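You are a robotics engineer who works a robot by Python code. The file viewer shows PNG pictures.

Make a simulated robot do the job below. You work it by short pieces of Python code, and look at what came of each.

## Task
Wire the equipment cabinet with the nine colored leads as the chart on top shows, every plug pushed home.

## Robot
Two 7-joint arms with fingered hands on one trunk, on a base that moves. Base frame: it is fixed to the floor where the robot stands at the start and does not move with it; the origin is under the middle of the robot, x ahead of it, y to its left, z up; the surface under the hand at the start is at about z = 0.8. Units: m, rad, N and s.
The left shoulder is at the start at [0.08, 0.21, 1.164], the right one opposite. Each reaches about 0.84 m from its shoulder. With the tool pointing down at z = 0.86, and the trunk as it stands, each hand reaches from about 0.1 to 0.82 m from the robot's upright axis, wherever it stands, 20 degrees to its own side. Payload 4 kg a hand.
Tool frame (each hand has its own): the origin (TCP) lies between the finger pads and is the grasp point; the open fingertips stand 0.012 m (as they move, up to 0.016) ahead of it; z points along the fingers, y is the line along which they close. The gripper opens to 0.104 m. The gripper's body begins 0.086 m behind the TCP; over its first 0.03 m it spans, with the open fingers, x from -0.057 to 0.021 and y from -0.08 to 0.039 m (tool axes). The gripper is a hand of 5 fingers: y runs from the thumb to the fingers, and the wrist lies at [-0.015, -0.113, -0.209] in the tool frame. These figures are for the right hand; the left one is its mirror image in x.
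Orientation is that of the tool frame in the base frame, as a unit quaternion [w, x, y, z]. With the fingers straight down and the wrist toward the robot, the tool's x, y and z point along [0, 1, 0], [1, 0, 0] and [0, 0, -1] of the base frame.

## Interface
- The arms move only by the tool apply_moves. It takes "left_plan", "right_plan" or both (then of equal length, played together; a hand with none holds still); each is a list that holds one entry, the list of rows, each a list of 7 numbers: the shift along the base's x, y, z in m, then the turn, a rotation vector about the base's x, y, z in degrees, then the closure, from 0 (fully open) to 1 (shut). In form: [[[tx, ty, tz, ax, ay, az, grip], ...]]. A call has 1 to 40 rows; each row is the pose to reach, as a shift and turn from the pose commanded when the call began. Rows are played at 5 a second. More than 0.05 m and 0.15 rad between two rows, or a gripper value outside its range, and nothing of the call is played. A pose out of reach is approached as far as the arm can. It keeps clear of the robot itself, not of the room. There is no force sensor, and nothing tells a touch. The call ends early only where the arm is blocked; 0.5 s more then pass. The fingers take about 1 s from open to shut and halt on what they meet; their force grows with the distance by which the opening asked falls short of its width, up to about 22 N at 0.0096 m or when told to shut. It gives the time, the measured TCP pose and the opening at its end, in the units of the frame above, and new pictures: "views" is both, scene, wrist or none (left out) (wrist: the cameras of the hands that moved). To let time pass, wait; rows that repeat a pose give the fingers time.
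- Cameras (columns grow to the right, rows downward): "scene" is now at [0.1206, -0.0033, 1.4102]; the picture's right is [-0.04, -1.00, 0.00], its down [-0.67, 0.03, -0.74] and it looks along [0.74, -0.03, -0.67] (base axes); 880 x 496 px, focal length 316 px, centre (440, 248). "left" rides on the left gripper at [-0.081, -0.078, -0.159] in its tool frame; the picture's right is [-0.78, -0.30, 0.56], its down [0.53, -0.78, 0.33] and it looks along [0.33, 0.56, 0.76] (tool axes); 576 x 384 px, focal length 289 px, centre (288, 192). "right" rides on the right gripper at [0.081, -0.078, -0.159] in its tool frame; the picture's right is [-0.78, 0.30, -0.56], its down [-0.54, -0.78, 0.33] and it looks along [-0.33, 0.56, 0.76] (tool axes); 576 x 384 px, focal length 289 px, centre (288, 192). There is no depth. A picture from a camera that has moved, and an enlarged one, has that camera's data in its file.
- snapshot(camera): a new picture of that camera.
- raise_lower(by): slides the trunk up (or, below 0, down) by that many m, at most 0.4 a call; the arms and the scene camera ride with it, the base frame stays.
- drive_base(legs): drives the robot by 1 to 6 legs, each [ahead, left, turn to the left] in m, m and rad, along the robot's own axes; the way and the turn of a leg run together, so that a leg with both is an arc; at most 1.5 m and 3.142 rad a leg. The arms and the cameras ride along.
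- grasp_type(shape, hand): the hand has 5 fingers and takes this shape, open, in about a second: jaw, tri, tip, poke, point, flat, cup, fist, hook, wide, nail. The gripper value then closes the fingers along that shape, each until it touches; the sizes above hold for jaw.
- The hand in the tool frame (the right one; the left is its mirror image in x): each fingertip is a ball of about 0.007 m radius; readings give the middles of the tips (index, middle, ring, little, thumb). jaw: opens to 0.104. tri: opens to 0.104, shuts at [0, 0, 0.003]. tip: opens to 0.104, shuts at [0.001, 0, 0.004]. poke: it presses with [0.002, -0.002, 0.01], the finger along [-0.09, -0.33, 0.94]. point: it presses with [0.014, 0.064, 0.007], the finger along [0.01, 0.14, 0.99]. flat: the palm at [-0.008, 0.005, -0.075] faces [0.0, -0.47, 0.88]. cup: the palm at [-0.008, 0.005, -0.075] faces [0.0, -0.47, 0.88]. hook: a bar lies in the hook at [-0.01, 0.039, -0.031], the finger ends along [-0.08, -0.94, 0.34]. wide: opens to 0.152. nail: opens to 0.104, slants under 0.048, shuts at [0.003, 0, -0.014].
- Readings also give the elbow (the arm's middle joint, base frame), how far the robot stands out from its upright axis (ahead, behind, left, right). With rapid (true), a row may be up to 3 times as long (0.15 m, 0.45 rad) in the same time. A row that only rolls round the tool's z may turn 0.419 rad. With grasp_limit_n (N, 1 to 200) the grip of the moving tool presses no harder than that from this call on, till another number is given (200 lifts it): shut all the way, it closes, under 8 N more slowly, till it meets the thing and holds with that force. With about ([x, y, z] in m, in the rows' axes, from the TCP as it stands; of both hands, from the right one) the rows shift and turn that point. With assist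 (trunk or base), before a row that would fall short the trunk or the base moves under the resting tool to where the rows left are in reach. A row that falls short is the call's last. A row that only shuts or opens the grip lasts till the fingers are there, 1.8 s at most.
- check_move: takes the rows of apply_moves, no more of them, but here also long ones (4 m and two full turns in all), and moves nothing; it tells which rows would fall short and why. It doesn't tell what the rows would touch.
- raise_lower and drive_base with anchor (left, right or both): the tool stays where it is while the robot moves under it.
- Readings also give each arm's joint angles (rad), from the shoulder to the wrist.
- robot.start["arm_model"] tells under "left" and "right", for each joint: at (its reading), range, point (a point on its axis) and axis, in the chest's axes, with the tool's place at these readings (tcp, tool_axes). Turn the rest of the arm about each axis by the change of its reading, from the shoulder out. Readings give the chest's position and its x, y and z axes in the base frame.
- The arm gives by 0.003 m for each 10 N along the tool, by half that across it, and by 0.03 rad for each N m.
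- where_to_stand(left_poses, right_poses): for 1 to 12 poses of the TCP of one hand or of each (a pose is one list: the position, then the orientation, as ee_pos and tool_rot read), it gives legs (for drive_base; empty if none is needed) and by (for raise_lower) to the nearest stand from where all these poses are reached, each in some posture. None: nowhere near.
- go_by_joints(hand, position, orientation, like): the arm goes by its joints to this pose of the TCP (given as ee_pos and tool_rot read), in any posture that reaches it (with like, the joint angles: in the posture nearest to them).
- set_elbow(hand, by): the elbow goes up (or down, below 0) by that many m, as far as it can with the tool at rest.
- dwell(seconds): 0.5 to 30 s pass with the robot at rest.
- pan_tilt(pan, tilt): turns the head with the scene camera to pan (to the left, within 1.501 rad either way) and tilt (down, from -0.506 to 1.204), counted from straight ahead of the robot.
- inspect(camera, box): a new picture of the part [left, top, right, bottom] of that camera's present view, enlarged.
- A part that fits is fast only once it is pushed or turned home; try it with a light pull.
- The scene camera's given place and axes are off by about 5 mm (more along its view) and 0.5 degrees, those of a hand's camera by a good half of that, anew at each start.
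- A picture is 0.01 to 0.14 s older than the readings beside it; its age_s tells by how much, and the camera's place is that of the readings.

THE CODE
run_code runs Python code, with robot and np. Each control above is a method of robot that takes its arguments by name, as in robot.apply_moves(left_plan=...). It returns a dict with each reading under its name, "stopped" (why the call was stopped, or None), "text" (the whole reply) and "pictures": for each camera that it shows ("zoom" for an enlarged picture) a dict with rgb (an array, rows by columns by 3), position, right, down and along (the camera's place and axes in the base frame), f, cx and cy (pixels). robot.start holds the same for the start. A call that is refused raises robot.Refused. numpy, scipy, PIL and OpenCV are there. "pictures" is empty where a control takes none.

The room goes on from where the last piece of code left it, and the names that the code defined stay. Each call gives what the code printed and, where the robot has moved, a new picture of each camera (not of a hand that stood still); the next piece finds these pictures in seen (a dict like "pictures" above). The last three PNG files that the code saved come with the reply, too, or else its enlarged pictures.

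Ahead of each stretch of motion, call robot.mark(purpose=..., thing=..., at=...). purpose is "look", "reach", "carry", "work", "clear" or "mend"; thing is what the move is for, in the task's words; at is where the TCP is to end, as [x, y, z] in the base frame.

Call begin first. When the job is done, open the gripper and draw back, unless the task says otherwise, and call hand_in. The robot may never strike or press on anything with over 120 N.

Request:
begin()

```text
The code runs in /workdir/runs/start0.
clock: 0.0
left_ee_pos: [0.5315, 0.301, 1.2361]
left_tool_rot: [-0.001, 0.707, 0.707, 0.0]
left_grip_width: 0.1037
left_shape: jaw
left_fingertips: [[-0.0059, 0.0587, 0.0025], [0.0115, 0.0588, 0.0047], [0.0285, 0.0601, 0.0002], [0.0436, 0.0571, -0.0185], [-0.0001, -0.0585, 0.0022]]
left_joint angles: [0.716, 1.698, -0.529, 1.319, 1.021, -2.016, 0.312]
left_elbow: [0.2995, 0.4137, 1.1862]
right_ee_pos: [0.5482, -0.2231, 1.2798]
right_tool_rot: [-0.001, 0.707, 0.707, -0.001]
right_grip_width: 0.1034
right_shape: jaw
right_fingertips: [[0.006, 0.0581, 0.003], [-0.0105, 0.0587, 0.0043], [-0.0282, 0.0588, -0.0004], [-0.0433, 0.0569, -0.0191], [0.0001, -0.0592, 0.0018]]
right_joint angles: [0.524, 1.873, -0.606, 1.162, 1.023, -2.016, 0.429]
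right_elbow: [0.3265, -0.368, 1.2367]
trunk travel left (down, up): [-0.539, 0.301]
robot x, y, heading: [-0.0018, -0.0004, 0.001]
stands out: [0.624, 0.27, 0.487, 0.44]
chest position: [0.0035, 0.0004, 1.1639]
chest axes: [[1.0, 0.0, -0.0031], [0.0, 1.0, -0.0003], [0.0031, 0.0003, 1.0]]
head pan, tilt: [-0.042, 0.731]
at 0 s; pictures: scene, right, left
```

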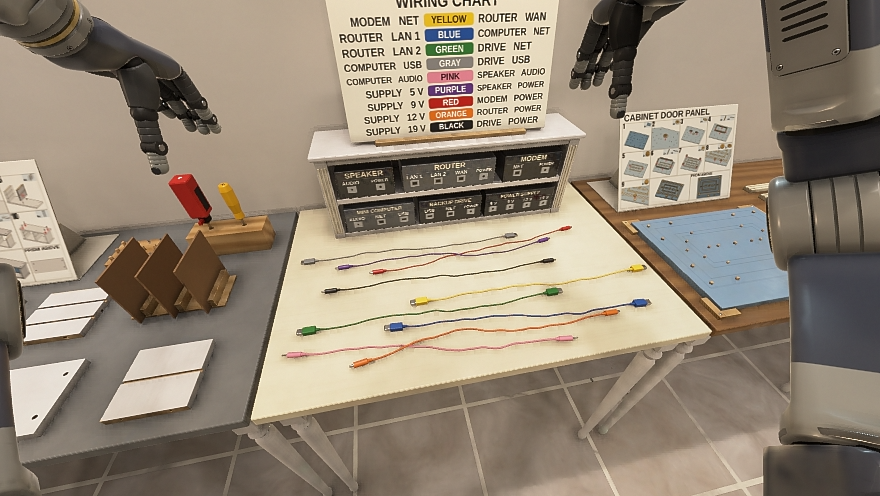

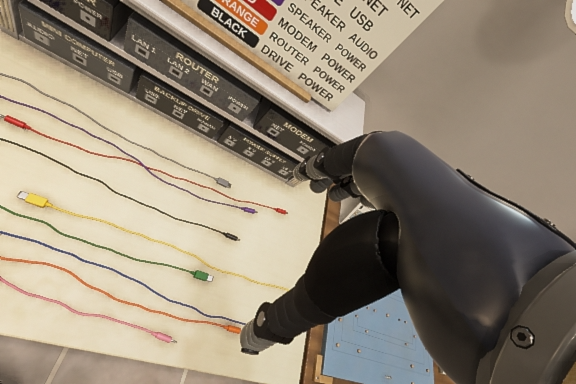

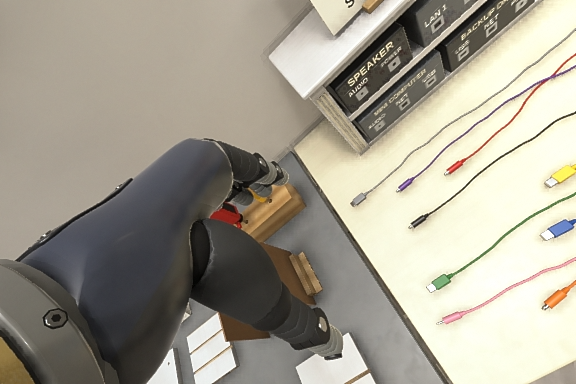

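```python
print(robot.start.keys())
for k,v in robot.start.items():
    if k not in('pictures','text'): print(k,v)
for c,p in robot.start['pictures'].items(): print(c,{k:v for k,v in p.items() if k!='rgb'})
r=robot.inspect(camera='scene',box=[320,0,580,145])
r=robot.inspect(camera='scene',box=[300,130,450,240])
r=robot.inspect(camera='scene',box=[430,130,590,240])
```

```text
dict_keys(['stopped', 'text', 'clock', 'left_ee_pos', 'left_tool_rot', 'left_grip_width', 'left_shape', 'left_fingertips', 'left_joint angles', 'left_elbow', 'right_ee_pos', 'right_tool_rot', 'right_grip_width', 'right_shape', 'right_fingertips', 'right_joint angles', 'right_elbow', 'trunk travel left (down, up)', 'robot x, y, heading', 'stands out', 'chest position', 'chest axes', 'head pan, tilt', 'pictures', 'arm_model'])
stopped None
clock 0.0
left_ee_pos [0.5315, 0.301, 1.2361]
left_tool_rot [-0.001, 0.707, 0.707, 0.0]
left_grip_width 0.1037
left_shape jaw
left_fingertips [[-0.0059, 0.0587, 0.0025], [0.0115, 0.0588, 0.0047], [0.0285, 0.0601, 0.0002], [0.0436, 0.0571, -0.0185], [-0.0001, -0.0585, 0.0022]]
left_joint angles [0.716, 1.698, -0.529, 1.319, 1.021, -2.016, 0.312]
left_elbow [0.2995, 0.4137, 1.1862]
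right_ee_pos [0.5482, -0.2231, 1.2798]
right_tool_rot [-0.001, 0.707, 0.707, -0.001]
right_grip_width 0.1034
right_shape jaw
right_fingertips [[0.006, 0.0581, 0.003], [-0.0105, 0.0587, 0.0043], [-0.0282, 0.0588, -0.0004], [-0.0433, 0.0569, -0.0191], [0.0001, -0.0592, 0.0018]]
right_joint angles [0.524, 1.873, -0.606, 1.162, 1.023, -2.016, 0.429]
right_elbow [0.3265, -0.368, 1.2367]
trunk travel left (down, up) [-0.539, 0.301]
robot x, y, heading [-0.0018, -0.0004, 0.001]
stands out [0.624, 0.27, 0.487, 0.44]
chest position [0.0035, 0.0004, 1.1639]
chest axes [[1.0, 0.0, -0.0031], [0.0, 1.0, -0.0003], [0.0031, 0.0003, 1.0]]
head pan, tilt [-0.042, 0.731]
arm_model {'left': {'at': [0.71471, 1.69873, -0.52831, 1.31912, 1.02137, -2.01551, 0.31189], 'range': [[-1.8675, 1.8675], [-1.15192, 2.16421], [-2.56563, 2.56563], [0.03491, 2.56563], [-2.86234, 2.86234], [-2.00713, 2.00713], [-3.00197, 3.00197]], 'point': [[0.0762, 0.2097, 0.0704], [0.0764, 0.2097, 0.0004], [0.1438, 0.2682, 0.0121], [0.2962, 0.4138, 0.0223], [0.3235, 0.3723, 0.1068], [0.4098, 0.3158, 0.2828], [0.4522, 0.3158, 0.2271]], 'axis': [[-0.0031, -0.0003, 1.0], [0.6554, -0.7553, 0.0018], [-0.7487, -0.65, -0.1301], [0.6162, -0.61, -0.4982], [-0.4232, 0.2771, -0.8626], [-0.2446, -0.9517, -0.1857], [-0.6055, 0.0004, 0.7958]], 'slides': [False, False, False, False, False, False, False], 'tcp': [0.5243, 0.3007, 0.0741], 'tool_axes': [[0.0004, 1.0, -0.0002], [1.0, -0.0004, 0.0047], [0.0047, -0.0002, -1.0]]}, 'right': {'at': [0.52325, 1.87309, -0.60563, 1.16256, 1.02259, -2.01568, 0.42935], 'range': [[-1.8675, 1.8675], [-1.15192, 2.16421], [-2.56563, 2.56563], [0.03491, 2.56563], [-2.86234, 2.86234], [-2.00713, 2.00713], [-3.00197, 3.00197]], 'point': [[0.0762, -0.2103, 0.0703], [0.0764, -0.2103, 0.0003], [0.1508, -0.2532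, 0.0273], [0.3229, -0.3657, 0.0746], [0.3459, -0.3161, 0.1559], [0.4259, -0.2395, 0.3273], [0.4683, -0.2394, 0.2716]], 'axis': [[0.0031, 0.0003, -1.0], [-0.4997, -0.8662, -0.0017], [0.826, -0.4771, 0.3001], [-0.5592, -0.6276, 0.5416], [0.3923, 0.3752, 0.8398], [0.3318, -0.9093, 0.2513], [0.6055, 0.0011, -0.7958]], 'slides': [False, False, False, False, False, False, False], 'tcp': [0.5404, -0.2243, 0.1186], 'tool_axes': [[-0.0006, 1.0, 0.0009], [1.0, 0.0006, 0.0047], [0.0047, 0.0009, -1.0]]}}
scene {'position': array([ 0.1206, -0.0033,  1.4102]), 'right': array([-4.180e-02, -9.991e-01,  4.000e-04]), 'down': array([-0.669 ,  0.0277, -0.7428]), 'along': array([ 0.7421, -0.0313, -0.6695]), 'f': 315.8, 'cx': 440.0, 'cy': 248.0, 'age_s': 0.05}
right {'position': array([ 0.4697, -0.1431,  1.4387]), 'right': array([ 0.2956, -0.7764,  0.5566]), 'down': array([-0.7769, -0.5344, -0.3328]), 'along': array([ 0.5559, -0.3342, -0.7612]), 'f': 288.7, 'cx': 288.0, 'cy': 192.0, 'age_s': 0.03}
left {'position': array([0.4542, 0.2208, 1.3933]), 'right': array([-0.2968, -0.7772, -0.555 ]), 'down': array([-0.7774,  0.5341, -0.3323]), 'along': array([ 0.5546,  0.3329, -0.7627]), 'f': 288.7, 'cx': 288.0, 'cy': 192.0, 'age_s': 0.039}
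at 0 s; pictures: 002_zoom.png, 003_zoom.png, 004_zoom.png
```

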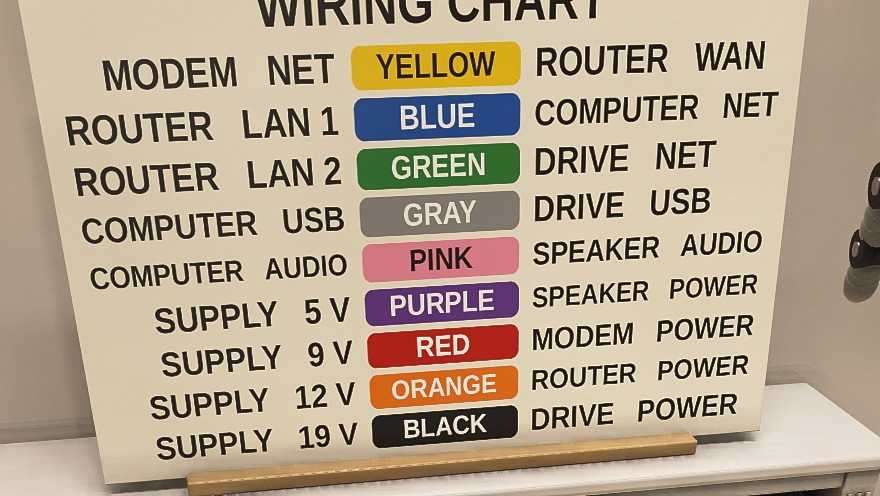

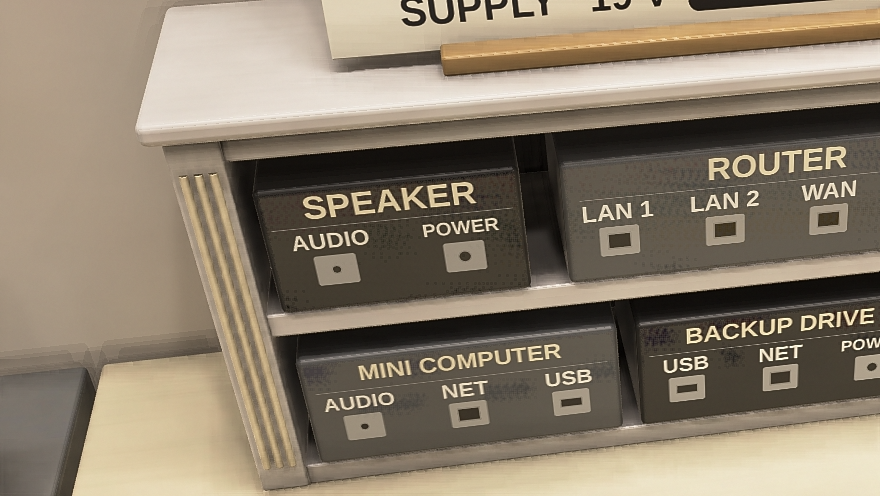

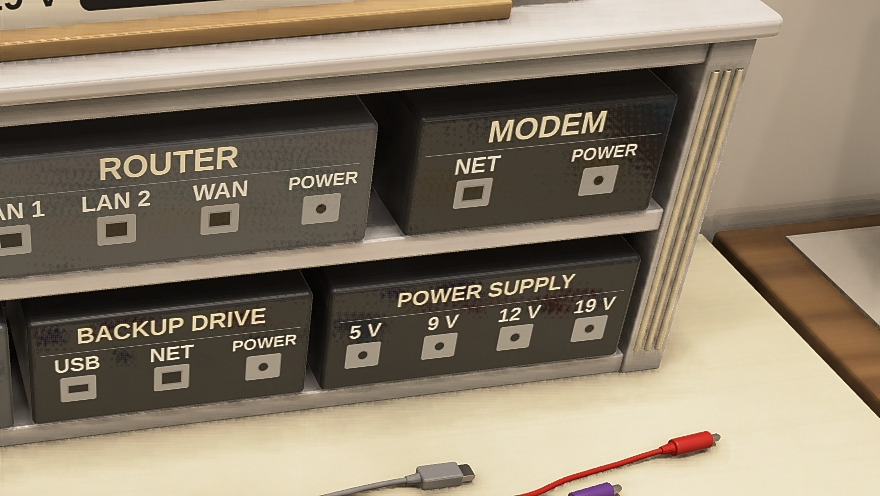

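```python
r=robot.inspect(camera='scene',box=[270,240,440,380])
r=robot.inspect(camera='scene',box=[490,215,665,350])
r=robot.inspect(camera='scene',box=[260,200,680,400])
```

```text
at 0 s; pictures: 005_zoom.png, 006_zoom.png, 007_zoom.png
```

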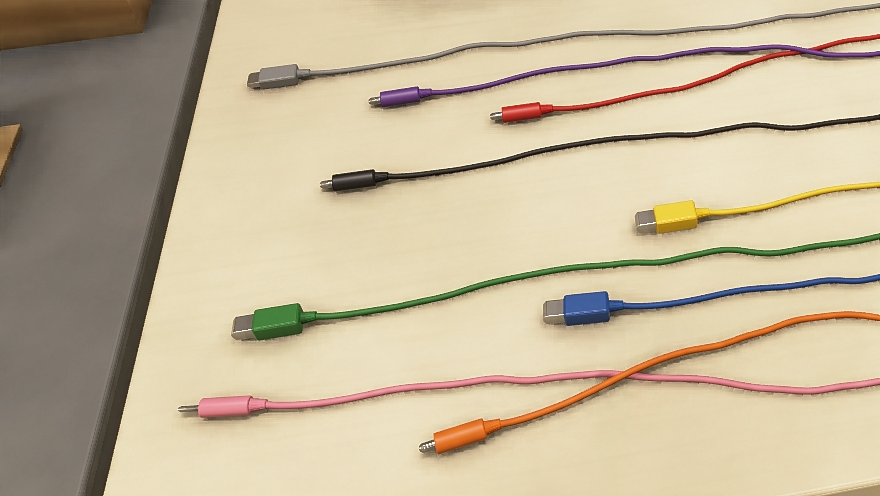

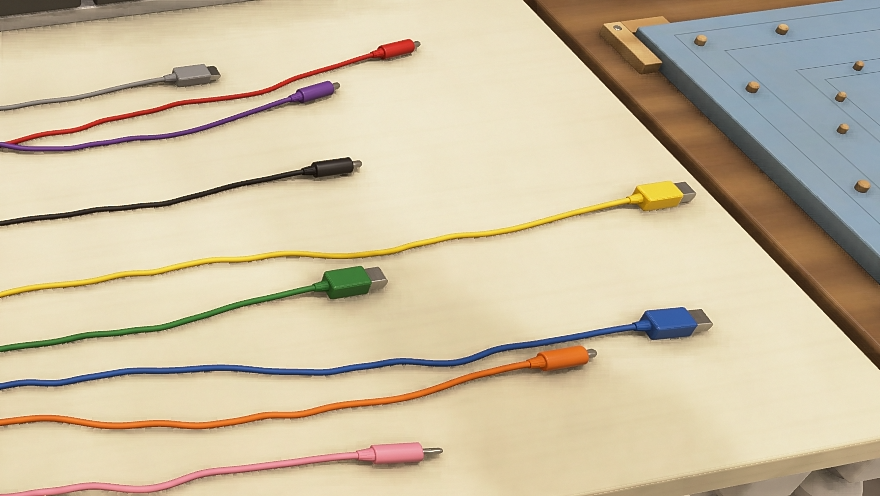

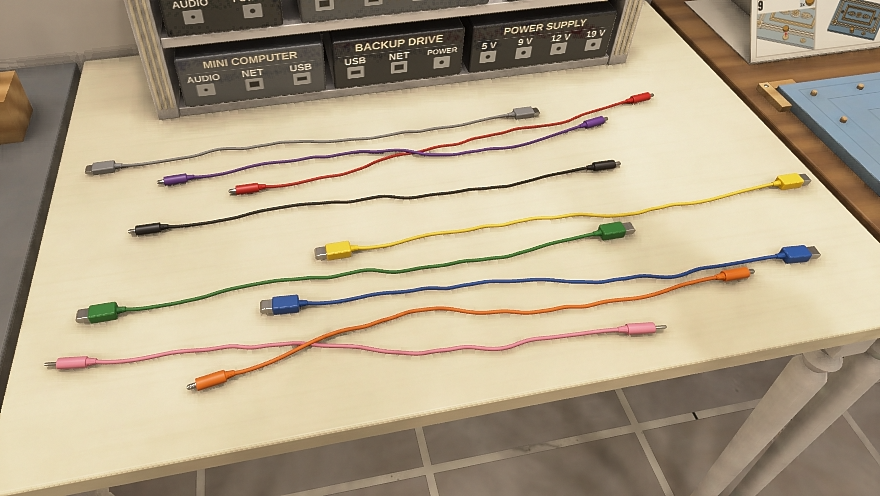

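```python
import cv2, json, os
from scipy.spatial.transform import Rotation as Rot
from PIL import Image
np.set_printoptions(precision=4,suppress=True,linewidth=150)
def ray(p,u,v):
    d=np.array(p['along'])+np.array(p['right'])*(u-p['cx'])/p['f']+np.array(p['down'])*(v-p['cy'])/p['f']
    return np.array(p['position']),d/np.linalg.norm(d)
def proj(p,X):
    d=np.array(X)-p['position']; z=d@p['along']
    return np.stack([p['cx']+p['f']*(d@p['right'])/z,p['cy']+p['f']*(d@p['down'])/z],-1)
def onz(p,u,v,z):
    o,d=ray(p,u,v); return o+d*(z-o[2])/d[2]
def onplane(p,u,v,P,n):
    o,d=ray(p,u,v); return o+d*((np.array(P)-o)@n)/(d@n)
def tri(obs):
    A=np.zeros((3,3));b=np.zeros(3);rs=[]
    for p,u,v in obs:
        o,d=ray(p,u,v);M=np.eye(3)-np.outer(d,d);A+=M;b+=M@o;rs.append((o,M))
    X=np.linalg.solve(A,b)
    return X,[round(float(np.linalg.norm(M@(X-o))),4) for o,M in rs]
def zoom(cam,box):
    return robot.inspect(camera=cam,box=[int(b) for b in box])['pictures']['zoom']
def save(p,name):
    Image.fromarray(p['rgb'] if isinstance(p,dict) else p).save(name)
Z={}
Z['sL']=zoom('scene',[300,130,450,240]);Z['sR']=zoom('scene',[430,130,590,240])
Z['r1']=zoom('right',[0,0,180,120]);Z['r2']=zoom('right',[150,65,330,185]);Z['l1']=zoom('left',[330,0,540,140])
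for k in Z: print(k,Z[k]['rgb'].shape,Z[k]['f'],Z[k]['cx'],Z[k]['cy'])
```

```text
sL (496, 880, 3) 1424.0 733.1 532.1
sR (496, 880, 3) 1424.0 124.4 532.1
r1 (384, 576, 3) 923.7 921.6 614.4
r2 (384, 576, 3) 923.7 441.6 406.4
l1 (384, 576, 3) 791.8 -115.2 526.6
at 0 s; pictures: 010_zoom.png, 011_zoom.png, 012_zoom.png
```

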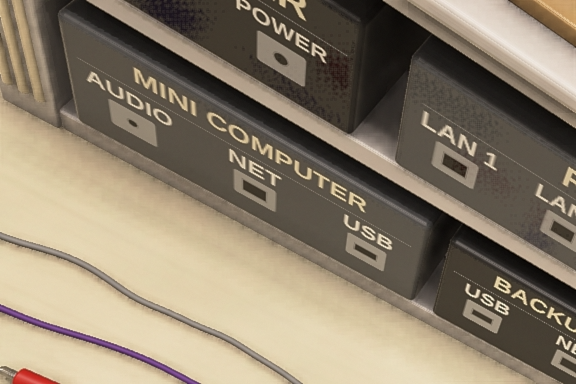

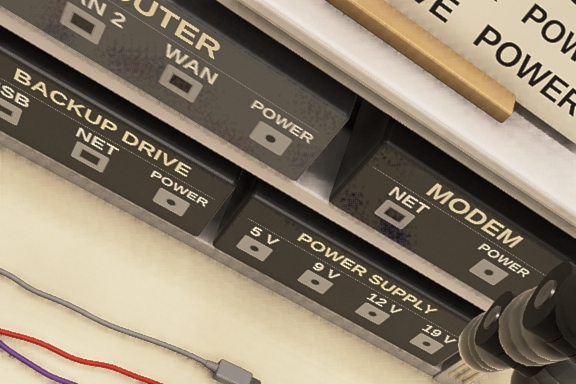

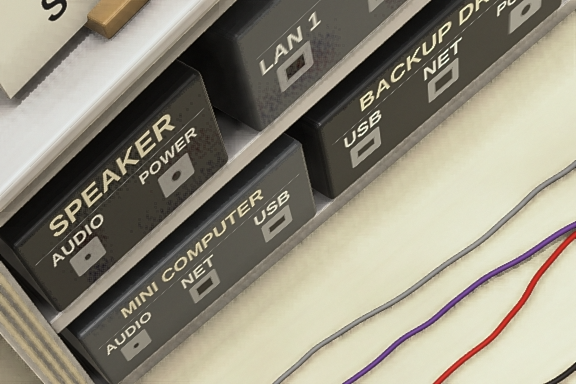

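```python
S={'spk_audio':{'sL':(337,269),'l1':(88,257)},
'spk_pow':{'sL':(465,256),'l1':(176,175),'r1':(281,58)},
'lan1':{'sL':(620,240),'l1':(296,67),'r1':(454,164)},
'lan2':{'sL':(725,229),'r2':(85,22)},
'wan':{'sL':(828,219),'r2':(181,82)},
'rt_pow':{'sR':(321,208),'r2':(270,138)},
'md_net':{'sR':(473,193),'r2':(395,213)},
'md_pow':{'sR':(598,180),'r2':(488,272)},
'pc_audio':{'sL':(365,426),'l1':(135,344),'r1':(133,124)},
'pc_net':{'sL':(469,414),'l1':(204,285),'r1':(255,190)},
'pc_usb':{'sL':(571,402),'l1':(277,223),'r1':(365,252)},
'dr_usb':{'sL':(687,388),'l1':(366,148),'r1':(482,317)},
'dr_net':{'sL':(780,377),'l1':(444,79),'r2':(90,156)},
'dr_pow':{'sR':(263,367),'l1':(524,12),'r2':(171,201)},
'v5':{'sR':(362,355),'r2':(255,247)},
'v9':{'sR':(439,346),'r2':(315,281)},
'v12':{'sR':(514,337),'r2':(372,314)},
'v19':{'sR':(589,328),'r2':(427,343)}}
SP={}
for k,o in S.items():
    X,e=tri([(Z[c],*uv) for c,uv in o.items()]);SP[k]=X;print(k,X,e)
Z['r3']=zoom('right',[170,160,320,260]);Z['r4']=zoom('right',[120,255,300,375]);Z['l2']=zoom('left',[335,140,500,250])
```

```text
spk_audio [0.8509 0.1962 0.9686] [0.0019, 0.0019]
spk_pow [0.8776 0.1227 0.9595] [0.0044, 0.0046, 0.0051]
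lan1 [0.8888 0.0302 0.9612] [0.0035, 0.0046, 0.0051]
lan2 [ 0.9177 -0.0324  0.9489] [0.0009, 0.0009]
wan [ 0.9237 -0.0982  0.9512] [0.0008, 0.0008]
rt_pow [ 0.9283 -0.1639  0.9549] [0.0011, 0.0011]
md_net [ 0.9427 -0.2651  0.9555] [0.0011, 0.0011]
md_pow [ 0.948  -0.348   0.9602] [0.0016, 0.0016]
pc_audio [0.8678 0.2014 0.841 ] [0.0047, 0.0044, 0.0048]
pc_net [0.8765 0.1347 0.8422] [0.0046, 0.0046, 0.0053]
pc_usb [0.8841 0.0683 0.8438] [0.0042, 0.0043, 0.0049]
dr_usb [ 0.8943 -0.0083  0.8443] [0.0034, 0.0044, 0.0049]
dr_net [ 0.9027 -0.0711  0.8461] [0.0035, 0.0042, 0.0049]
dr_pow [ 0.9127 -0.1336  0.8442] [0.0024, 0.0046, 0.0049]
v5 [ 0.9371 -0.2053  0.834 ] [0.001, 0.001]
v9 [ 0.9415 -0.2601  0.8371] [0.0009, 0.0009]
v12 [ 0.9453 -0.3143  0.8405] [0.0016, 0.0016]
v19 [ 0.9538 -0.37    0.841 ] [0.0014, 0.0014]
at 0 s; pictures: 013_zoom.png, 014_zoom.png, 015_zoom.png
```

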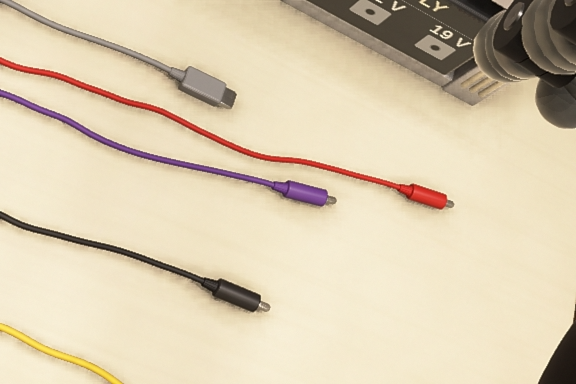

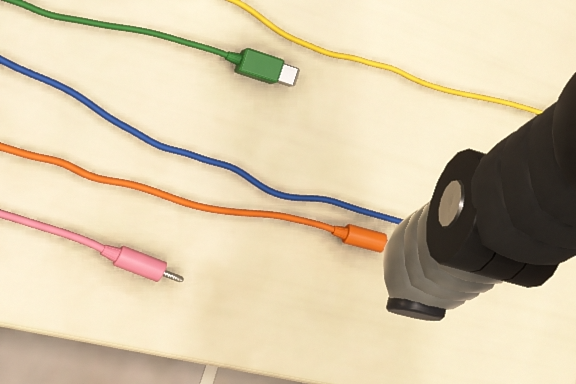

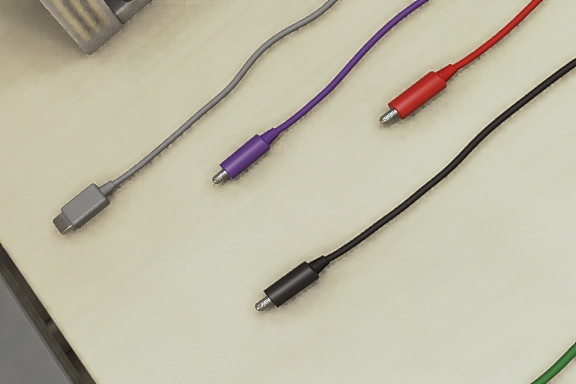

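```python
import time
Z['sa']=zoom('scene',[270,240,440,380]);Z['sb']=zoom('scene',[490,215,665,350])
pl={'gray_R':[('sb',190,75),('r3',203,85)],'red_R':[('sb',397,49),('r3',428,196)],'purple_R':[('sb',316,92),('r3',307,193)],'black_R':[('sb',332,168),('r3',238,295)],
'green_R':[('sb',347,281),('r4',260,66)],'pink_R':[('sb',398,453),('r4',140,264)],
'gray_L':[('sa',278,75),('l2',86,206)],'purple_L':[('sa',400,96),('l2',245,157)],'red_L':[('sa',521,112),('l2',417,96)],'black_L':[('sa',353,180),('l2',292,283)]}
for k,o in pl.items(): print(k,*tri([(Z[c],u,v) for c,u,v in o]))
sc=robot.start['pictures']['scene']
for uv in [(251,421),(711,333),(299,211),(570,182)]: print(uv,onz(sc,*uv,0.79))
a=zoom('right',[220,120,420,370]);b=zoom('scene',[90,40,240,185]);c=zoom('scene',[550,0,700,130])
```

```text
gray_R [ 0.848  -0.2456  0.7972] [0.0008, 0.0008]
red_R [ 0.8673 -0.4234  0.8036] [0.0005, 0.0005]
purple_R [ 0.8186 -0.341   0.8007] [0.0002, 0.0002]
black_R [ 0.7316 -0.3278  0.8005] [0.0, 0.0]
green_R [ 0.6189 -0.3022  0.8051] [0.001, 0.001]
pink_R [ 0.489  -0.2918  0.803 ] [0.0023, 0.0023]
gray_L [0.7475 0.3214 0.8122] [0.0035, 0.0035]
purple_L [0.7216 0.2254 0.8111] [0.0026, 0.0026]
red_L [0.7011 0.1337 0.8108] [0.0019, 0.0019]
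black_L [0.6428 0.2431 0.8089] [0.0035, 0.0035]
(251, 421) [0.3514 0.3319 0.79  ]
(711, 333) [ 0.4961 -0.6322  0.79  ]
(299, 211) [1.0138 0.4348 0.79  ]
(570, 182) [ 1.1638 -0.5442  0.79  ]
at 0 s; pictures: 018_zoom.png, 019_zoom.png, 020_zoom.png
```

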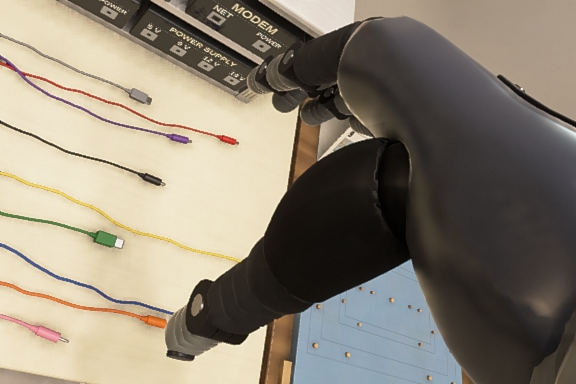

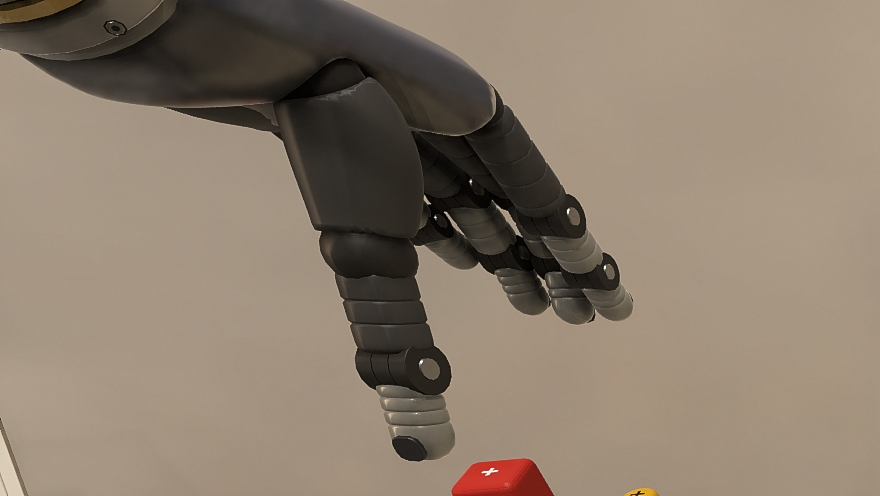

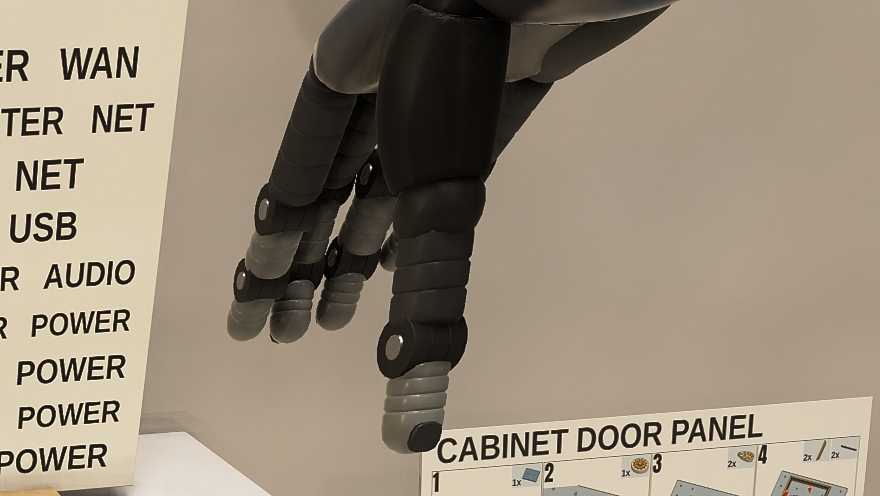

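```python
Z['s_mid']=zoom('scene',[260,200,680,400])
Z['l3']=zoom('left',[410,200,576,340]);Z['r5']=zoom('right',[0,95,165,230])
robot.mark(purpose='look',thing='table edge and room to stand',at=[0.5315,0.301,1.2361])
r=robot.pan_tilt(pan=0.0,tilt=1.15)
Z['s_down']=r['pictures']['scene']
robot.mark(purpose='reach',thing='gray lead',at=[0.7475,0.3214,0.81])
r=robot.grasp_type(shape='tip',hand='left')
r=robot.grasp_type(shape='tip',hand='right')
print(r['text'])
```

```text
clock: 3.1
left_ee_pos: [0.5316, 0.3009, 1.2362]
left_tool_rot: [0.0, 0.707, 0.707, -0.001]
left_grip_width: 0.1012
left_shape: tip
left_fingertips: [[0.0004, 0.0556, 0.0034], [0.009, -0.0039, -0.0464], [0.0243, -0.0069, -0.055], [0.0364, -0.0095, -0.0623], [0.0004, -0.06, 0.0015]]
left_joint angles: [0.714, 1.7, -0.529, 1.318, 1.021, -2.016, 0.311]
left_elbow: [0.2995, 0.4137, 1.1862]
right_ee_pos: [0.5478, -0.2233, 1.2797]
right_tool_rot: [-0.001, 0.707, 0.707, -0.001]
right_grip_width: 0.0977
right_shape: tip
right_fingertips: [[-0.0005, 0.0589, 0.0016], [-0.0088, -0.0025, -0.0426], [-0.0253, -0.0081, -0.0503], [-0.036, -0.0096, -0.0546], [0.0001, -0.0592, 0.0018]]
right_joint angles: [0.524, 1.873, -0.606, 1.162, 1.023, -2.018, 0.429]
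right_elbow: [0.3265, -0.368, 1.2367]
trunk travel left (down, up): [-0.539, 0.301]
robot x, y, heading: [-0.0018, -0.0004, 0.001]
stands out: [0.615, 0.27, 0.487, 0.44]
chest position: [0.0034, 0.0004, 1.1639]
chest axes: [[1.0, 0.0, -0.003], [0.0, 1.0, -0.0002], [0.003, 0.0002, 1.0]]
head pan, tilt: [0.0, 1.148]
at 3 s; pictures: scene, right, 021_zoom.png, 022_zoom.png, 023_zoom.png
```

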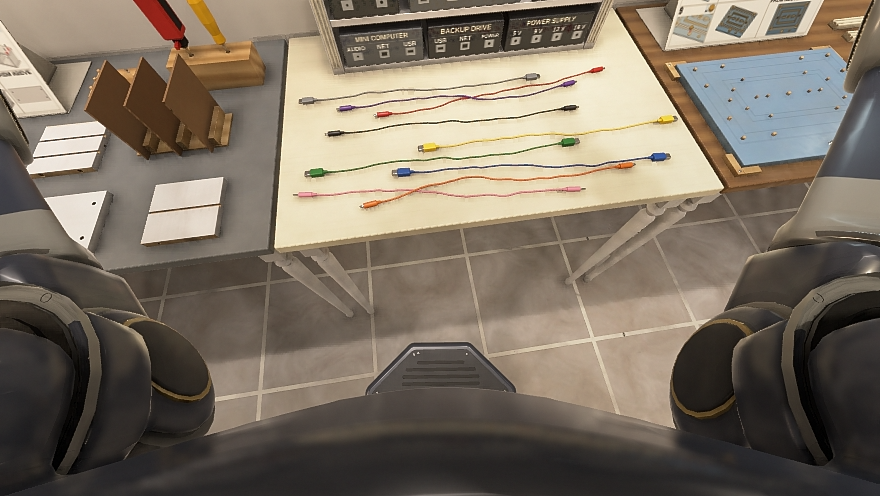

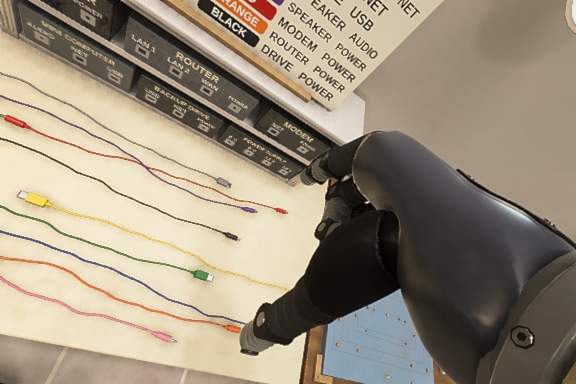

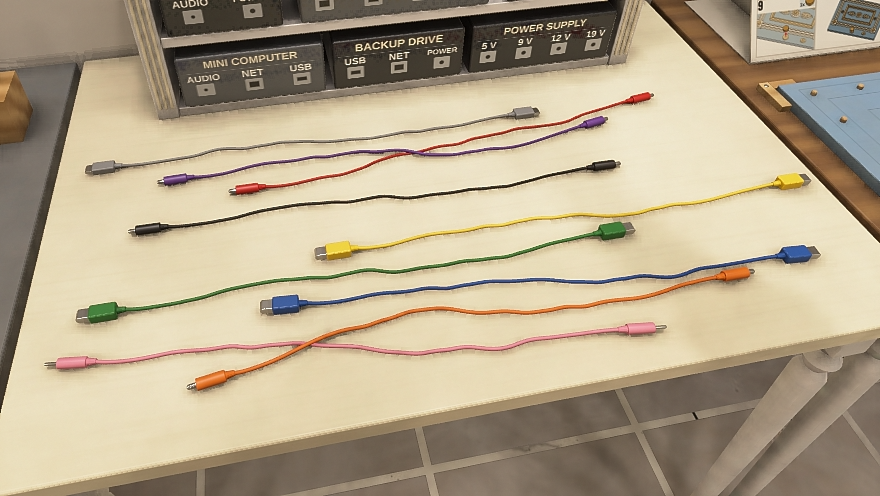

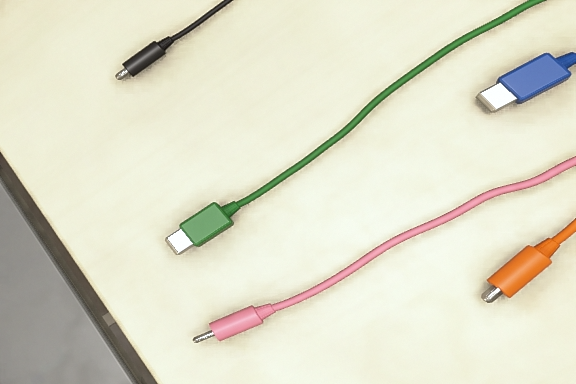

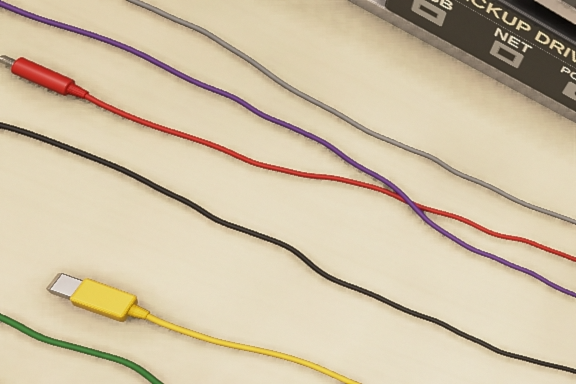

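```python
AM=robot.start['arm_model']
def fk(h,q,full=False):
    m=AM[h];R=np.eye(3);t=np.zeros(3);pts=[];axs=[]
    for i in range(7):
        a=np.array(m['axis'][i]);a=a/np.linalg.norm(a);p=np.array(m['point'][i])
        pts.append(R@p+t);axs.append(R@a)
        Ri=Rot.from_rotvec(a*(q[i]-m['at'][i])).as_matrix()
        t=t+R@(p-Ri@p);R=R@Ri
    P=R@np.array(m['tcp'])+t;T=R@np.array(m['tool_axes']).T
    return (P,T,np.array(pts),np.array(axs)) if full else (P,T)
from scipy.optimize import least_squares
def ik(h,P,T,q0,w=1e-3):
    lo,hi=np.array(AM[h]['range']).T;lo=lo+0.02;hi=hi-0.02
    q0=np.clip(q0,lo+1e-4,hi-1e-4)
    def f(q):
        p,t=fk(h,q);return np.r_[p-P,0.2*Rot.from_matrix(t@T.T).as_rotvec(),w*(q-q0)]
    def J(q):
        p,t,pts,axs=fk(h,q,True);return np.vstack([np.cross(axs,p-pts).T,0.2*axs.T,w*np.eye(7)])
    s=least_squares(f,q0,J,bounds=(lo,hi),max_nfev=60);return s.x,np.linalg.norm(s.fun[:6])
def toolR(h,d,th,roll=0):
    # plug direction d (horizontal yaw angle, rad), tilt th (deg) ; little-finger side leads
    f=np.array([np.cos(d),np.sin(d),0]);up=np.array([0,0,1.]);t=np.radians(th)
    z=f*np.sin(t)-up*np.cos(t);s=f*np.cos(t)+up*np.sin(t)
    x=s if h=='left' else -s
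    return Rot.from_rotvec(f*np.radians(roll)).as_matrix()@np.stack([x,np.cross(z,x),z],1)
for h in('left','right'):
    P,T,pts,axs=fk(h,AM[h]['at'],True);print(h,pts,(pts-P)@T)
a=zoom('right',[260,120,400,260]);b=zoom('left',[176,120,316,260])
```

```text
left [[0.0762 0.2097 0.0704]
 [0.0764 0.2097 0.0004]
 [0.1438 0.2682 0.0121]
 [0.2962 0.4138 0.0223]
 [0.3235 0.3723 0.1068]
 [0.4098 0.3158 0.2828]
 [0.4522 0.3158 0.2271]] [[-0.0912 -0.4481  0.0016]
 [-0.0912 -0.4482  0.0716]
 [-0.0326 -0.3808  0.0602]
 [ 0.113  -0.2284  0.0507]
 [ 0.0715 -0.2007 -0.0337]
 [ 0.015  -0.1135 -0.2092]
 [ 0.015  -0.0714 -0.1533]]
right [[ 0.0762 -0.2103  0.0703]
 [ 0.0764 -0.2103  0.0003]
 [ 0.1508 -0.2532  0.0273]
 [ 0.3229 -0.3657  0.0746]
 [ 0.3459 -0.3161  0.1559]
 [ 0.4259 -0.2395  0.3273]
 [ 0.4683 -0.2394  0.2716]] [[ 0.0142 -0.4644  0.0461]
 [ 0.0142 -0.4645  0.1161]
 [-0.0287 -0.39    0.0894]
 [-0.1413 -0.2178  0.0429]
 [-0.0916 -0.1944 -0.0383]
 [-0.0149 -0.1135 -0.2093]
 [-0.0149 -0.0714 -0.1534]]
at 6 s; pictures: 028_zoom.png, 029_zoom.png
```

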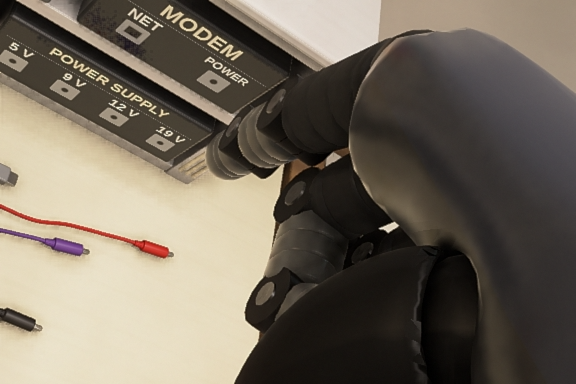

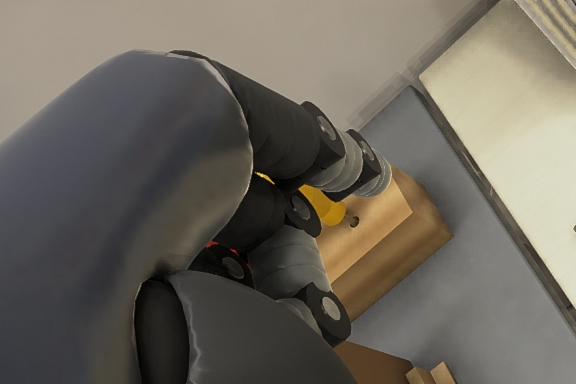

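```python
psi=np.radians(8.55);N=np.array([np.cos(psi),np.sin(psi),0]);U=np.array([-np.sin(psi),np.cos(psi),0]);UP=np.array([0,0,1.])
def cab(X): return np.array([X@N,X@U,X[2]])
def wld(c): return c[0]*N+c[1]*U+c[2]*UP
# body front / rear in the zooms
PX={'gray':[('sa',(259,78),(298,73)),('sb',(207,73),(173,77))],
'purple':[('sa',(381,99),(419,94)),('sb',(333,88),(298,97))],
'red':[('sa',(502,115),(541,110)),('sb',(413,46),(381,52))],
'black':[('sa',(332,183),(375,178)),('sb',(353,165),(313,170))],
'yellow':[('sa',(655,219),(696,213)),('sb',(679,193),(638,198))],
'green':[('sa',(254,323),(302,317)),('sb',(369,279),(326,285))],
'blue':[('sa',(564,309),(609,305)),('sb',(691,321),(646,325))],
'pink':[('sa',(199,408),(251,405)),('sb',(423,452),(373,454))],
'orange':[('sa',(435,443),(485,429)),('sb',(586,355),(539,363))]}
PL={}
for k,(l,r_) in PX.items():
    for h,(c,a,b) in zip(('left','right'),(l,r_)):
        A=cab(onz(Z[c],*a,0.807));B=cab(onz(Z[c],*b,0.807));PL[k,h]=((A+B)/2,np.arctan2(*(A-B)[[1,0]]))
        print(k,h,(A+B)/2,round(np.degrees(PL[k,h][1]),1),round(np.linalg.norm(A-B),4))
    print('   span',np.linalg.norm(PL[k,'left'][0]-PL[k,'right'][0]))
for k in SP: print(k,cab(SP[k]))
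WIRE={'gray':('pc_usb','dr_usb'),'purple':('spk_pow','v5'),'red':('v9','md_pow'),'black':('dr_pow','v19'),'yellow':('wan','md_net'),'green':('lan2','dr_net'),'blue':('pc_net','lan1'),'pink':('pc_audio','spk_audio'),'orange':('rt_pow','v12')}
```

```text
gray left [0.7899 0.2111 0.807 ] 90.0 0.0288
gray right [ 0.7915 -0.3627  0.807 ] -90.8 0.0289
   span 0.5738362501355707
purple left [0.7491 0.1186 0.807 ] 90.0 0.028
purple right [ 0.7518 -0.4536  0.807 ] -81.1 0.0326
   span 0.5721909546043138
red left [0.7149 0.0295 0.807 ] 89.4 0.0287
red right [ 0.791  -0.5442  0.807 ] -85.5 0.0302
   span 0.5787152764311819
black left [0.671  0.1479 0.807 ] 88.0 0.0293
black right [ 0.6692 -0.4295  0.807 ] -91.2 0.0316
   span 0.577431870971304
yellow left [ 0.5973 -0.0687  0.807 ] 89.6 0.0281
yellow right [ 0.5973 -0.6486  0.807 ] -92.0 0.0325
   span 0.5799222224072129
green left [0.5634 0.1871 0.807 ] 87.7 0.029
green right [ 0.5644 -0.3906  0.807 ] -91.1 0.0308
   span 0.5776758786058942
blue left [ 0.5364 -0.0029  0.807 ] 85.1 0.0282
blue right [ 0.4926 -0.5803  0.807 ] -94.9 0.031
   span 0.5790752137492033
pink left [0.5083 0.211  0.807 ] 82.7 0.0298
pink right [ 0.4371 -0.3612  0.807 ] -98.4 0.0299
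   span 0.5765565413974256
orange left [0.4635 0.076  0.807 ] 96.6 0.0284
orange right [ 0.4798 -0.4959  0.807 ] -90.1 0.0328
   span 0.5720909866337716
spk_audio [0.8706 0.0675 0.9686]
spk_pow [ 0.8861 -0.0091  0.9595]
lan1 [ 0.8834 -0.1023  0.9612]
lan2 [ 0.9027 -0.1685  0.9489]
wan [ 0.8988 -0.2345  0.9512]
rt_pow [ 0.8936 -0.3001  0.9549]
md_net [ 0.8928 -0.4023  0.9555]
md_pow [ 0.8857 -0.4851  0.9602]
pc_audio [0.8881 0.0701 0.841 ]
pc_net [0.8868 0.0029 0.8422]
pc_usb [ 0.8844 -0.0639  0.8438]
dr_usb [ 0.8831 -0.1411  0.8443]
dr_net [ 0.8821 -0.2045  0.8461]
dr_pow [ 0.8827 -0.2678  0.8442]
v5 [ 0.8961 -0.3423  0.834 ]
v9 [ 0.8924 -0.3972  0.8371]
v12 [ 0.8881 -0.4514  0.8405]
v19 [ 0.8882 -0.5076  0.841 ]
at 6 s; pictures: none, as the robot has not moved
```

```python
def wrist(h,P,T): return P+T@np.array([0.015 if h=='left' else -0.015,-0.1135,-0.2092])
def evalp(h,P,T,b):
    Pc=P-np.array([b[0]+0.004,b[1],b[2]])
    q,e=ik(h,Pc,T,np.array(AM[h]['at']))
    _,_,pts,_=fk(h,q,True)
    return q,e,np.linalg.norm(pts[5]-pts[1]),pts[3],pts[5]
b=(0.17,-0.2,1.164)
for k in WIRE:
    for i,h in enumerate(('left','right')):
        P,d=PL[k,h];q,e,dist,el,wr=evalp(h,P,toolR(h,d,42),b)
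        s=cab(SP[WIRE[k][i]]);s[0]=0.888-0.02
        q2,e2,dist2,el2,wr2=evalp(h,s,toolR(h,0,42),b)
        print(k,h,'pick',q.round(2),round(e,3),round(dist,2),wr.round(2),'| ins',q2.round(2),round(e2,3),round(dist2,2))
```

```text
gray left pick [ 0.83  0.99 -1.48  1.2   0.08 -1.12  0.41] 0.0 0.47 [ 0.5   0.28 -0.19] | ins [ 0.41  0.88 -0.74  0.96  1.2  -0.97 -1.83] 0.0 0.51
gray right pick [ 0.17  1.1  -1.55  1.03  0.22 -1.5   0.8 ] 0.0 0.5 [ 0.51 -0.03 -0.19] | ins [ 0.04  1.02 -0.98  0.81  1.11 -0.66 -1.38] 0.0 0.54
purple left pick [ 0.76  1.01 -1.65  1.41  0.07 -1.38  0.63] 0.0 0.43 [ 0.46  0.19 -0.19] | ins [ 0.5   1.06 -0.66  1.05  1.22 -1.22 -1.72] 0.0 0.5
purple right pick [ 0.64  1.1  -1.77  1.46  0.15 -1.37  0.72] 0.0 0.42 [ 0.45 -0.14 -0.19] | ins [ 0.43  0.87 -0.75  0.93  1.23 -0.95 -1.87] 0.0 0.52
red left pick [ 0.57  1.01 -1.7   1.49  0.09 -1.6   0.8 ] 0.0 0.41 [ 0.43  0.1  -0.19] | ins [-0.47  1.21 -0.68  0.21  1.06 -0.49 -1.49] 0.0 0.59
red right pick [ 0.74  1.08 -1.65  1.27  0.15 -1.18  0.56] 0.0 0.46 [ 0.49 -0.22 -0.19] | ins [ 0.6   1.11 -0.55  0.89  1.28 -1.34 -1.95] 0.0 0.53
black left pick [ 1.09  0.99 -1.86  1.73 -0.   -1.4   0.64] 0.0 0.36 [ 0.38  0.22 -0.19] | ins [ 0.01  1.02 -0.93  0.79  1.07 -0.67 -1.38] 0.0 0.54
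black right pick [ 0.59  1.11 -1.88  1.64  0.21 -1.71  1.  ] 0.0 0.38 [ 0.38 -0.1  -0.19] | ins [ 0.57  0.99 -0.51  0.66  1.29 -1.22 -2.26] 0.0 0.56
yellow left pick [ 0.36  0.65 -1.57  1.7  -0.26 -1.99  0.78] 0.0 0.37 [ 0.31  0.   -0.19] | ins [ 0.13  1.14 -0.91  1.    1.06 -0.91 -1.25] 0.0 0.51
yellow right pick [ 0.77 -0.   -0.35  1.87 -0.33 -0.99 -0.59] 0.0 0.32 [ 0.31 -0.32 -0.19] | ins [ 0.53  1.06 -0.67  1.03  1.25 -1.22 -1.75] 0.0 0.5
green left pick [ 0.55 -0.22 -0.24  2.05 -0.4  -0.96 -0.56] 0.0 0.28 [ 0.27  0.26 -0.19] | ins [ 0.27  1.09 -0.86  1.07  1.11 -0.98 -1.38] 0.0 0.5
green right pick [ 0.48  1.1  -2.06  1.9   0.29 -1.99  1.32] 0.0 0.32 [ 0.28 -0.06 -0.19] | ins [ 0.2   0.97 -0.95  0.92  1.14 -0.75 -1.5 ] 0.0 0.52
blue left pick [ 0.79  0.79 -2.1   2.03 -0.19 -1.99  0.94] 0.0 0.28 [ 0.24  0.08 -0.19] | ins [ 0.49  0.89 -0.64  0.89  1.24 -1.07 -2.  ] 0.0 0.52
blue right pick [ 1.28  1.35 -2.52  2.19 -0.04 -1.59  1.31] 0.0 0.24 [ 0.22 -0.24 -0.19] | ins [-0.02  1.23 -0.97  0.87  1.05 -0.84 -1.14] 0.0 0.53
pink left pick [ 0.58 -0.4   0.01  2.16 -0.   -0.83 -0.97] 0.0 0.25 [ 0.21  0.3  -0.19] | ins [ 0.54  0.94 -0.54  0.76  1.27 -1.17 -2.17] 0.0 0.54
pink right pick [-0.11  1.34 -2.3   2.01  1.08 -1.99  2.25] 0.0 0.29 [ 0.17 -0.02 -0.19] | ins [-0.62  1.49 -0.71  0.05  0.97 -0.6  -1.31] 0.009 0.6
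orange left pick [ 1.38  0.74 -2.49  2.2  -0.44 -1.99  0.92] 0.0 0.24 [ 0.19  0.14 -0.19] | ins [-0.04  1.21 -0.92  0.86  1.02 -0.85 -1.16] 0.0 0.53
orange right pick [ 0.9   1.23 -2.53  2.23  0.06 -1.91  1.49] 0.0 0.23 [ 0.19 -0.17 -0.19] | ins [ 0.54  0.92 -0.59  0.81  1.28 -1.14 -2.12] 0.0 0.54
at 6 s; pictures: none, as the robot has not moved
```

```python
Z['d1']=zoom('scene',[320,0,470,85]);Z['d2']=zoom('scene',[460,0,610,85])
tgt=wld([0.18,-0.14,0]);c,s=np.cos(-psi/2),np.sin(-psi/2)
d=tgt[:2]-np.array([-0.0018,-0.0004])
leg=[c*d[0]-s*d[1],s*d[0]+c*d[1],psi-0.001]
robot.mark(purpose='reach',thing='gray lead',at=wld(PL['gray','left'][0]).tolist())
r=robot.drive_base(legs=[[float(x) for x in leg]])
r=robot.pan_tilt(pan=0.0,tilt=0.75)
print(r['text']);ST=r
print(cab(np.r_[r['robot x, y, heading'][:2],0]))
a=robot.snapshot(camera='left');b=robot.snapshot(camera='right')
print(a.keys())
```

```text
clock: 13.4
left_ee_pos: [0.6772, 0.2643, 1.2357]
left_tool_rot: [0.0, 0.654, 0.757, -0.001]
left_grip_width: 0.1012
left_shape: tip
left_fingertips: [[0.0004, 0.0556, 0.0034], [0.009, -0.0039, -0.0464], [0.0243, -0.0069, -0.055], [0.0364, -0.0095, -0.0623], [0.0004, -0.06, 0.0015]]
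left_joint angles: [0.714, 1.7, -0.529, 1.318, 1.021, -2.016, 0.311]
left_elbow: [0.433, 0.3412, 1.187]
right_ee_pos: [0.7714, -0.2541, 1.2795]
right_tool_rot: [0.001, 0.653, 0.757, -0.001]
right_grip_width: 0.0977
right_shape: tip
right_fingertips: [[-0.0005, 0.0589, 0.0016], [-0.0089, -0.0038, -0.0471], [-0.0254, -0.0067, -0.0556], [-0.0368, -0.0092, -0.0618], [-0.0006, -0.0595, 0.0013]]
right_joint angles: [0.524, 1.873, -0.606, 1.162, 1.023, -2.018, 0.429]
right_elbow: [0.5732, -0.4267, 1.2377]
trunk travel left (down, up): [-0.539, 0.301]
robot x, y, heading: [0.1983, -0.1133, 0.148]
stands out: [0.615, 0.27, 0.487, 0.44]
chest position: [0.1974, -0.1107, 1.165]
chest axes: [[0.9892, 0.1468, -0.003], [-0.1468, 0.9892, -0.0003], [0.0029, 0.0007, 1.0]]
head pan, tilt: [0.0, 0.752]
[ 0.1793 -0.1415  0.    ]
dict_keys(['stopped', 'text', 'taken', 'pictures'])
at 15 s; pictures: scene, right, left, 030_zoom.png, 031_zoom.png
```

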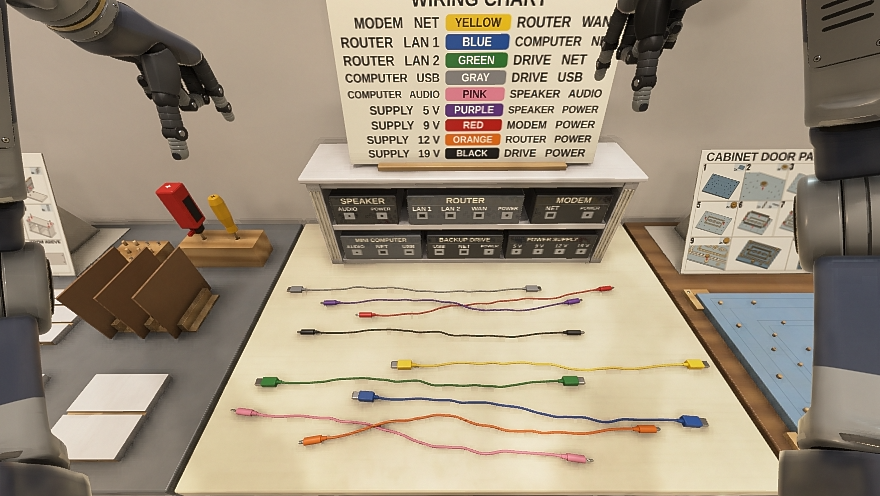

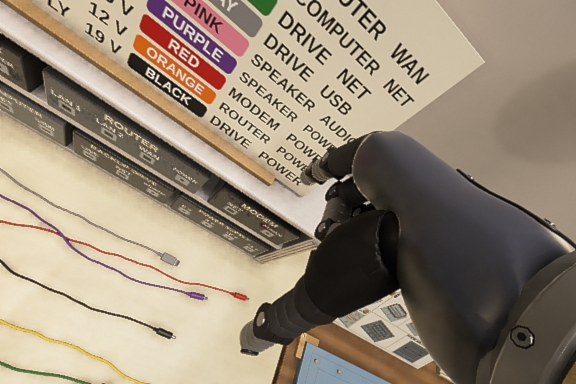

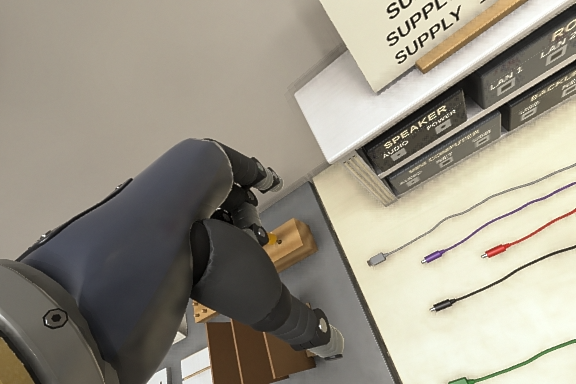

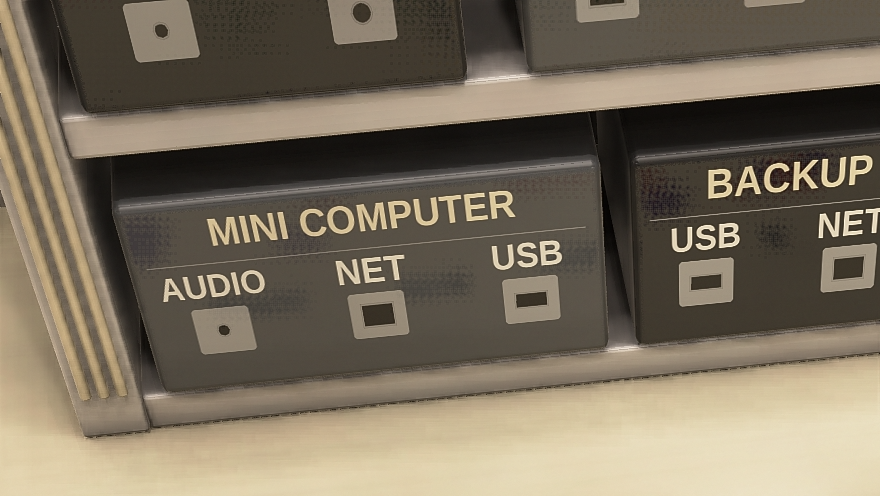

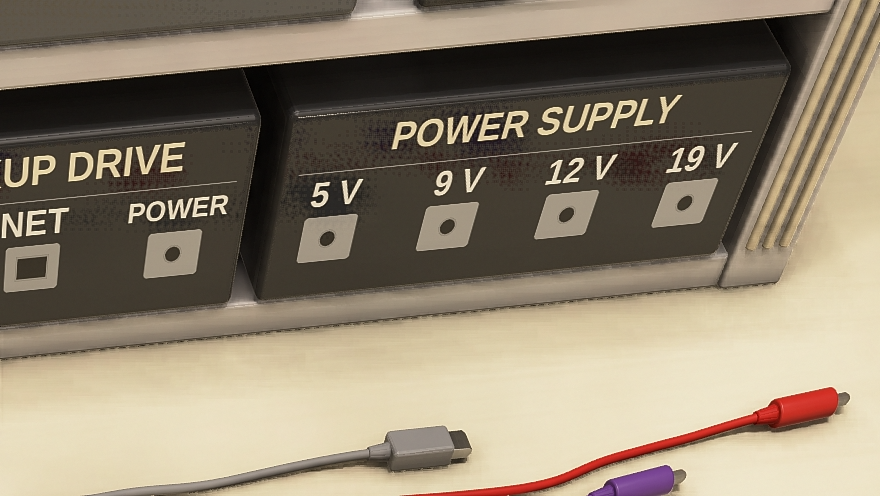

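```python
for k in Z: Z[k]['cam']={'s':'scene','d':'scene','r':'right','l':'left'}[k[0]]
for k in Z: Z[k]['view']=Z[k]['cam']+('1' if k in('d1','d2','s_down') else '0')
def zz(name,cam,box,view):
    p=zoom(cam,box);p['cam']=cam;p['view']=view;Z[name]=p;return p
zz('A1','scene',[330,185,475,265],'scene2');zz('A2','scene',[470,185,615,265],'scene2')
zz('A3','scene',[275,275,420,355],'scene2');zz('A4','scene',[490,270,635,350],'scene2')
zz('A5','scene',[220,350,420,455],'scene2');zz('A6','scene',[540,355,720,470],'scene2')
zz('A7','left',[380,90,530,190],'left2');zz('A8','left',[470,50,576,130],'left2');zz('A9','left',[360,220,520,325],'left2')
zz('A10','right',[40,95,180,185],'right2');zz('A11','right',[130,160,280,260],'right2');zz('A12','right',[130,245,280,345],'right2')
def rectify(p,C,e1,e2,half,res):
    n=int(round(2*half/res))+1;g=np.linspace(-half,half,n)
    X=C+g[None,:,None]*e1+g[:,None,None]*e2
    uv=proj(p,X).astype(np.float32)-0.5
    H,W=p['rgb'].shape[:2]
    ok=(uv[...,0]>=0)&(uv[...,0]<W-1)&(uv[...,1]>=0)&(uv[...,1]<H-1)&(((X-p['position'])@p['along'])>0)
    return cv2.remap(p['rgb'],uv[...,0],uv[...,1],cv2.INTER_CUBIC),ok,g
rows=[]
for name in ['sL','d1','A1','l1','r1','A7']:
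    rows.append(np.hstack([rectify(Z[name],SP[k],-U,-UP,0.03,0.0004)[0] for k in ['spk_pow','lan1','pc_audio','pc_net','pc_usb','dr_usb']]))
save(np.vstack(rows),'rect.png')
```

```text
at 24 s; pictures: rect.png
```

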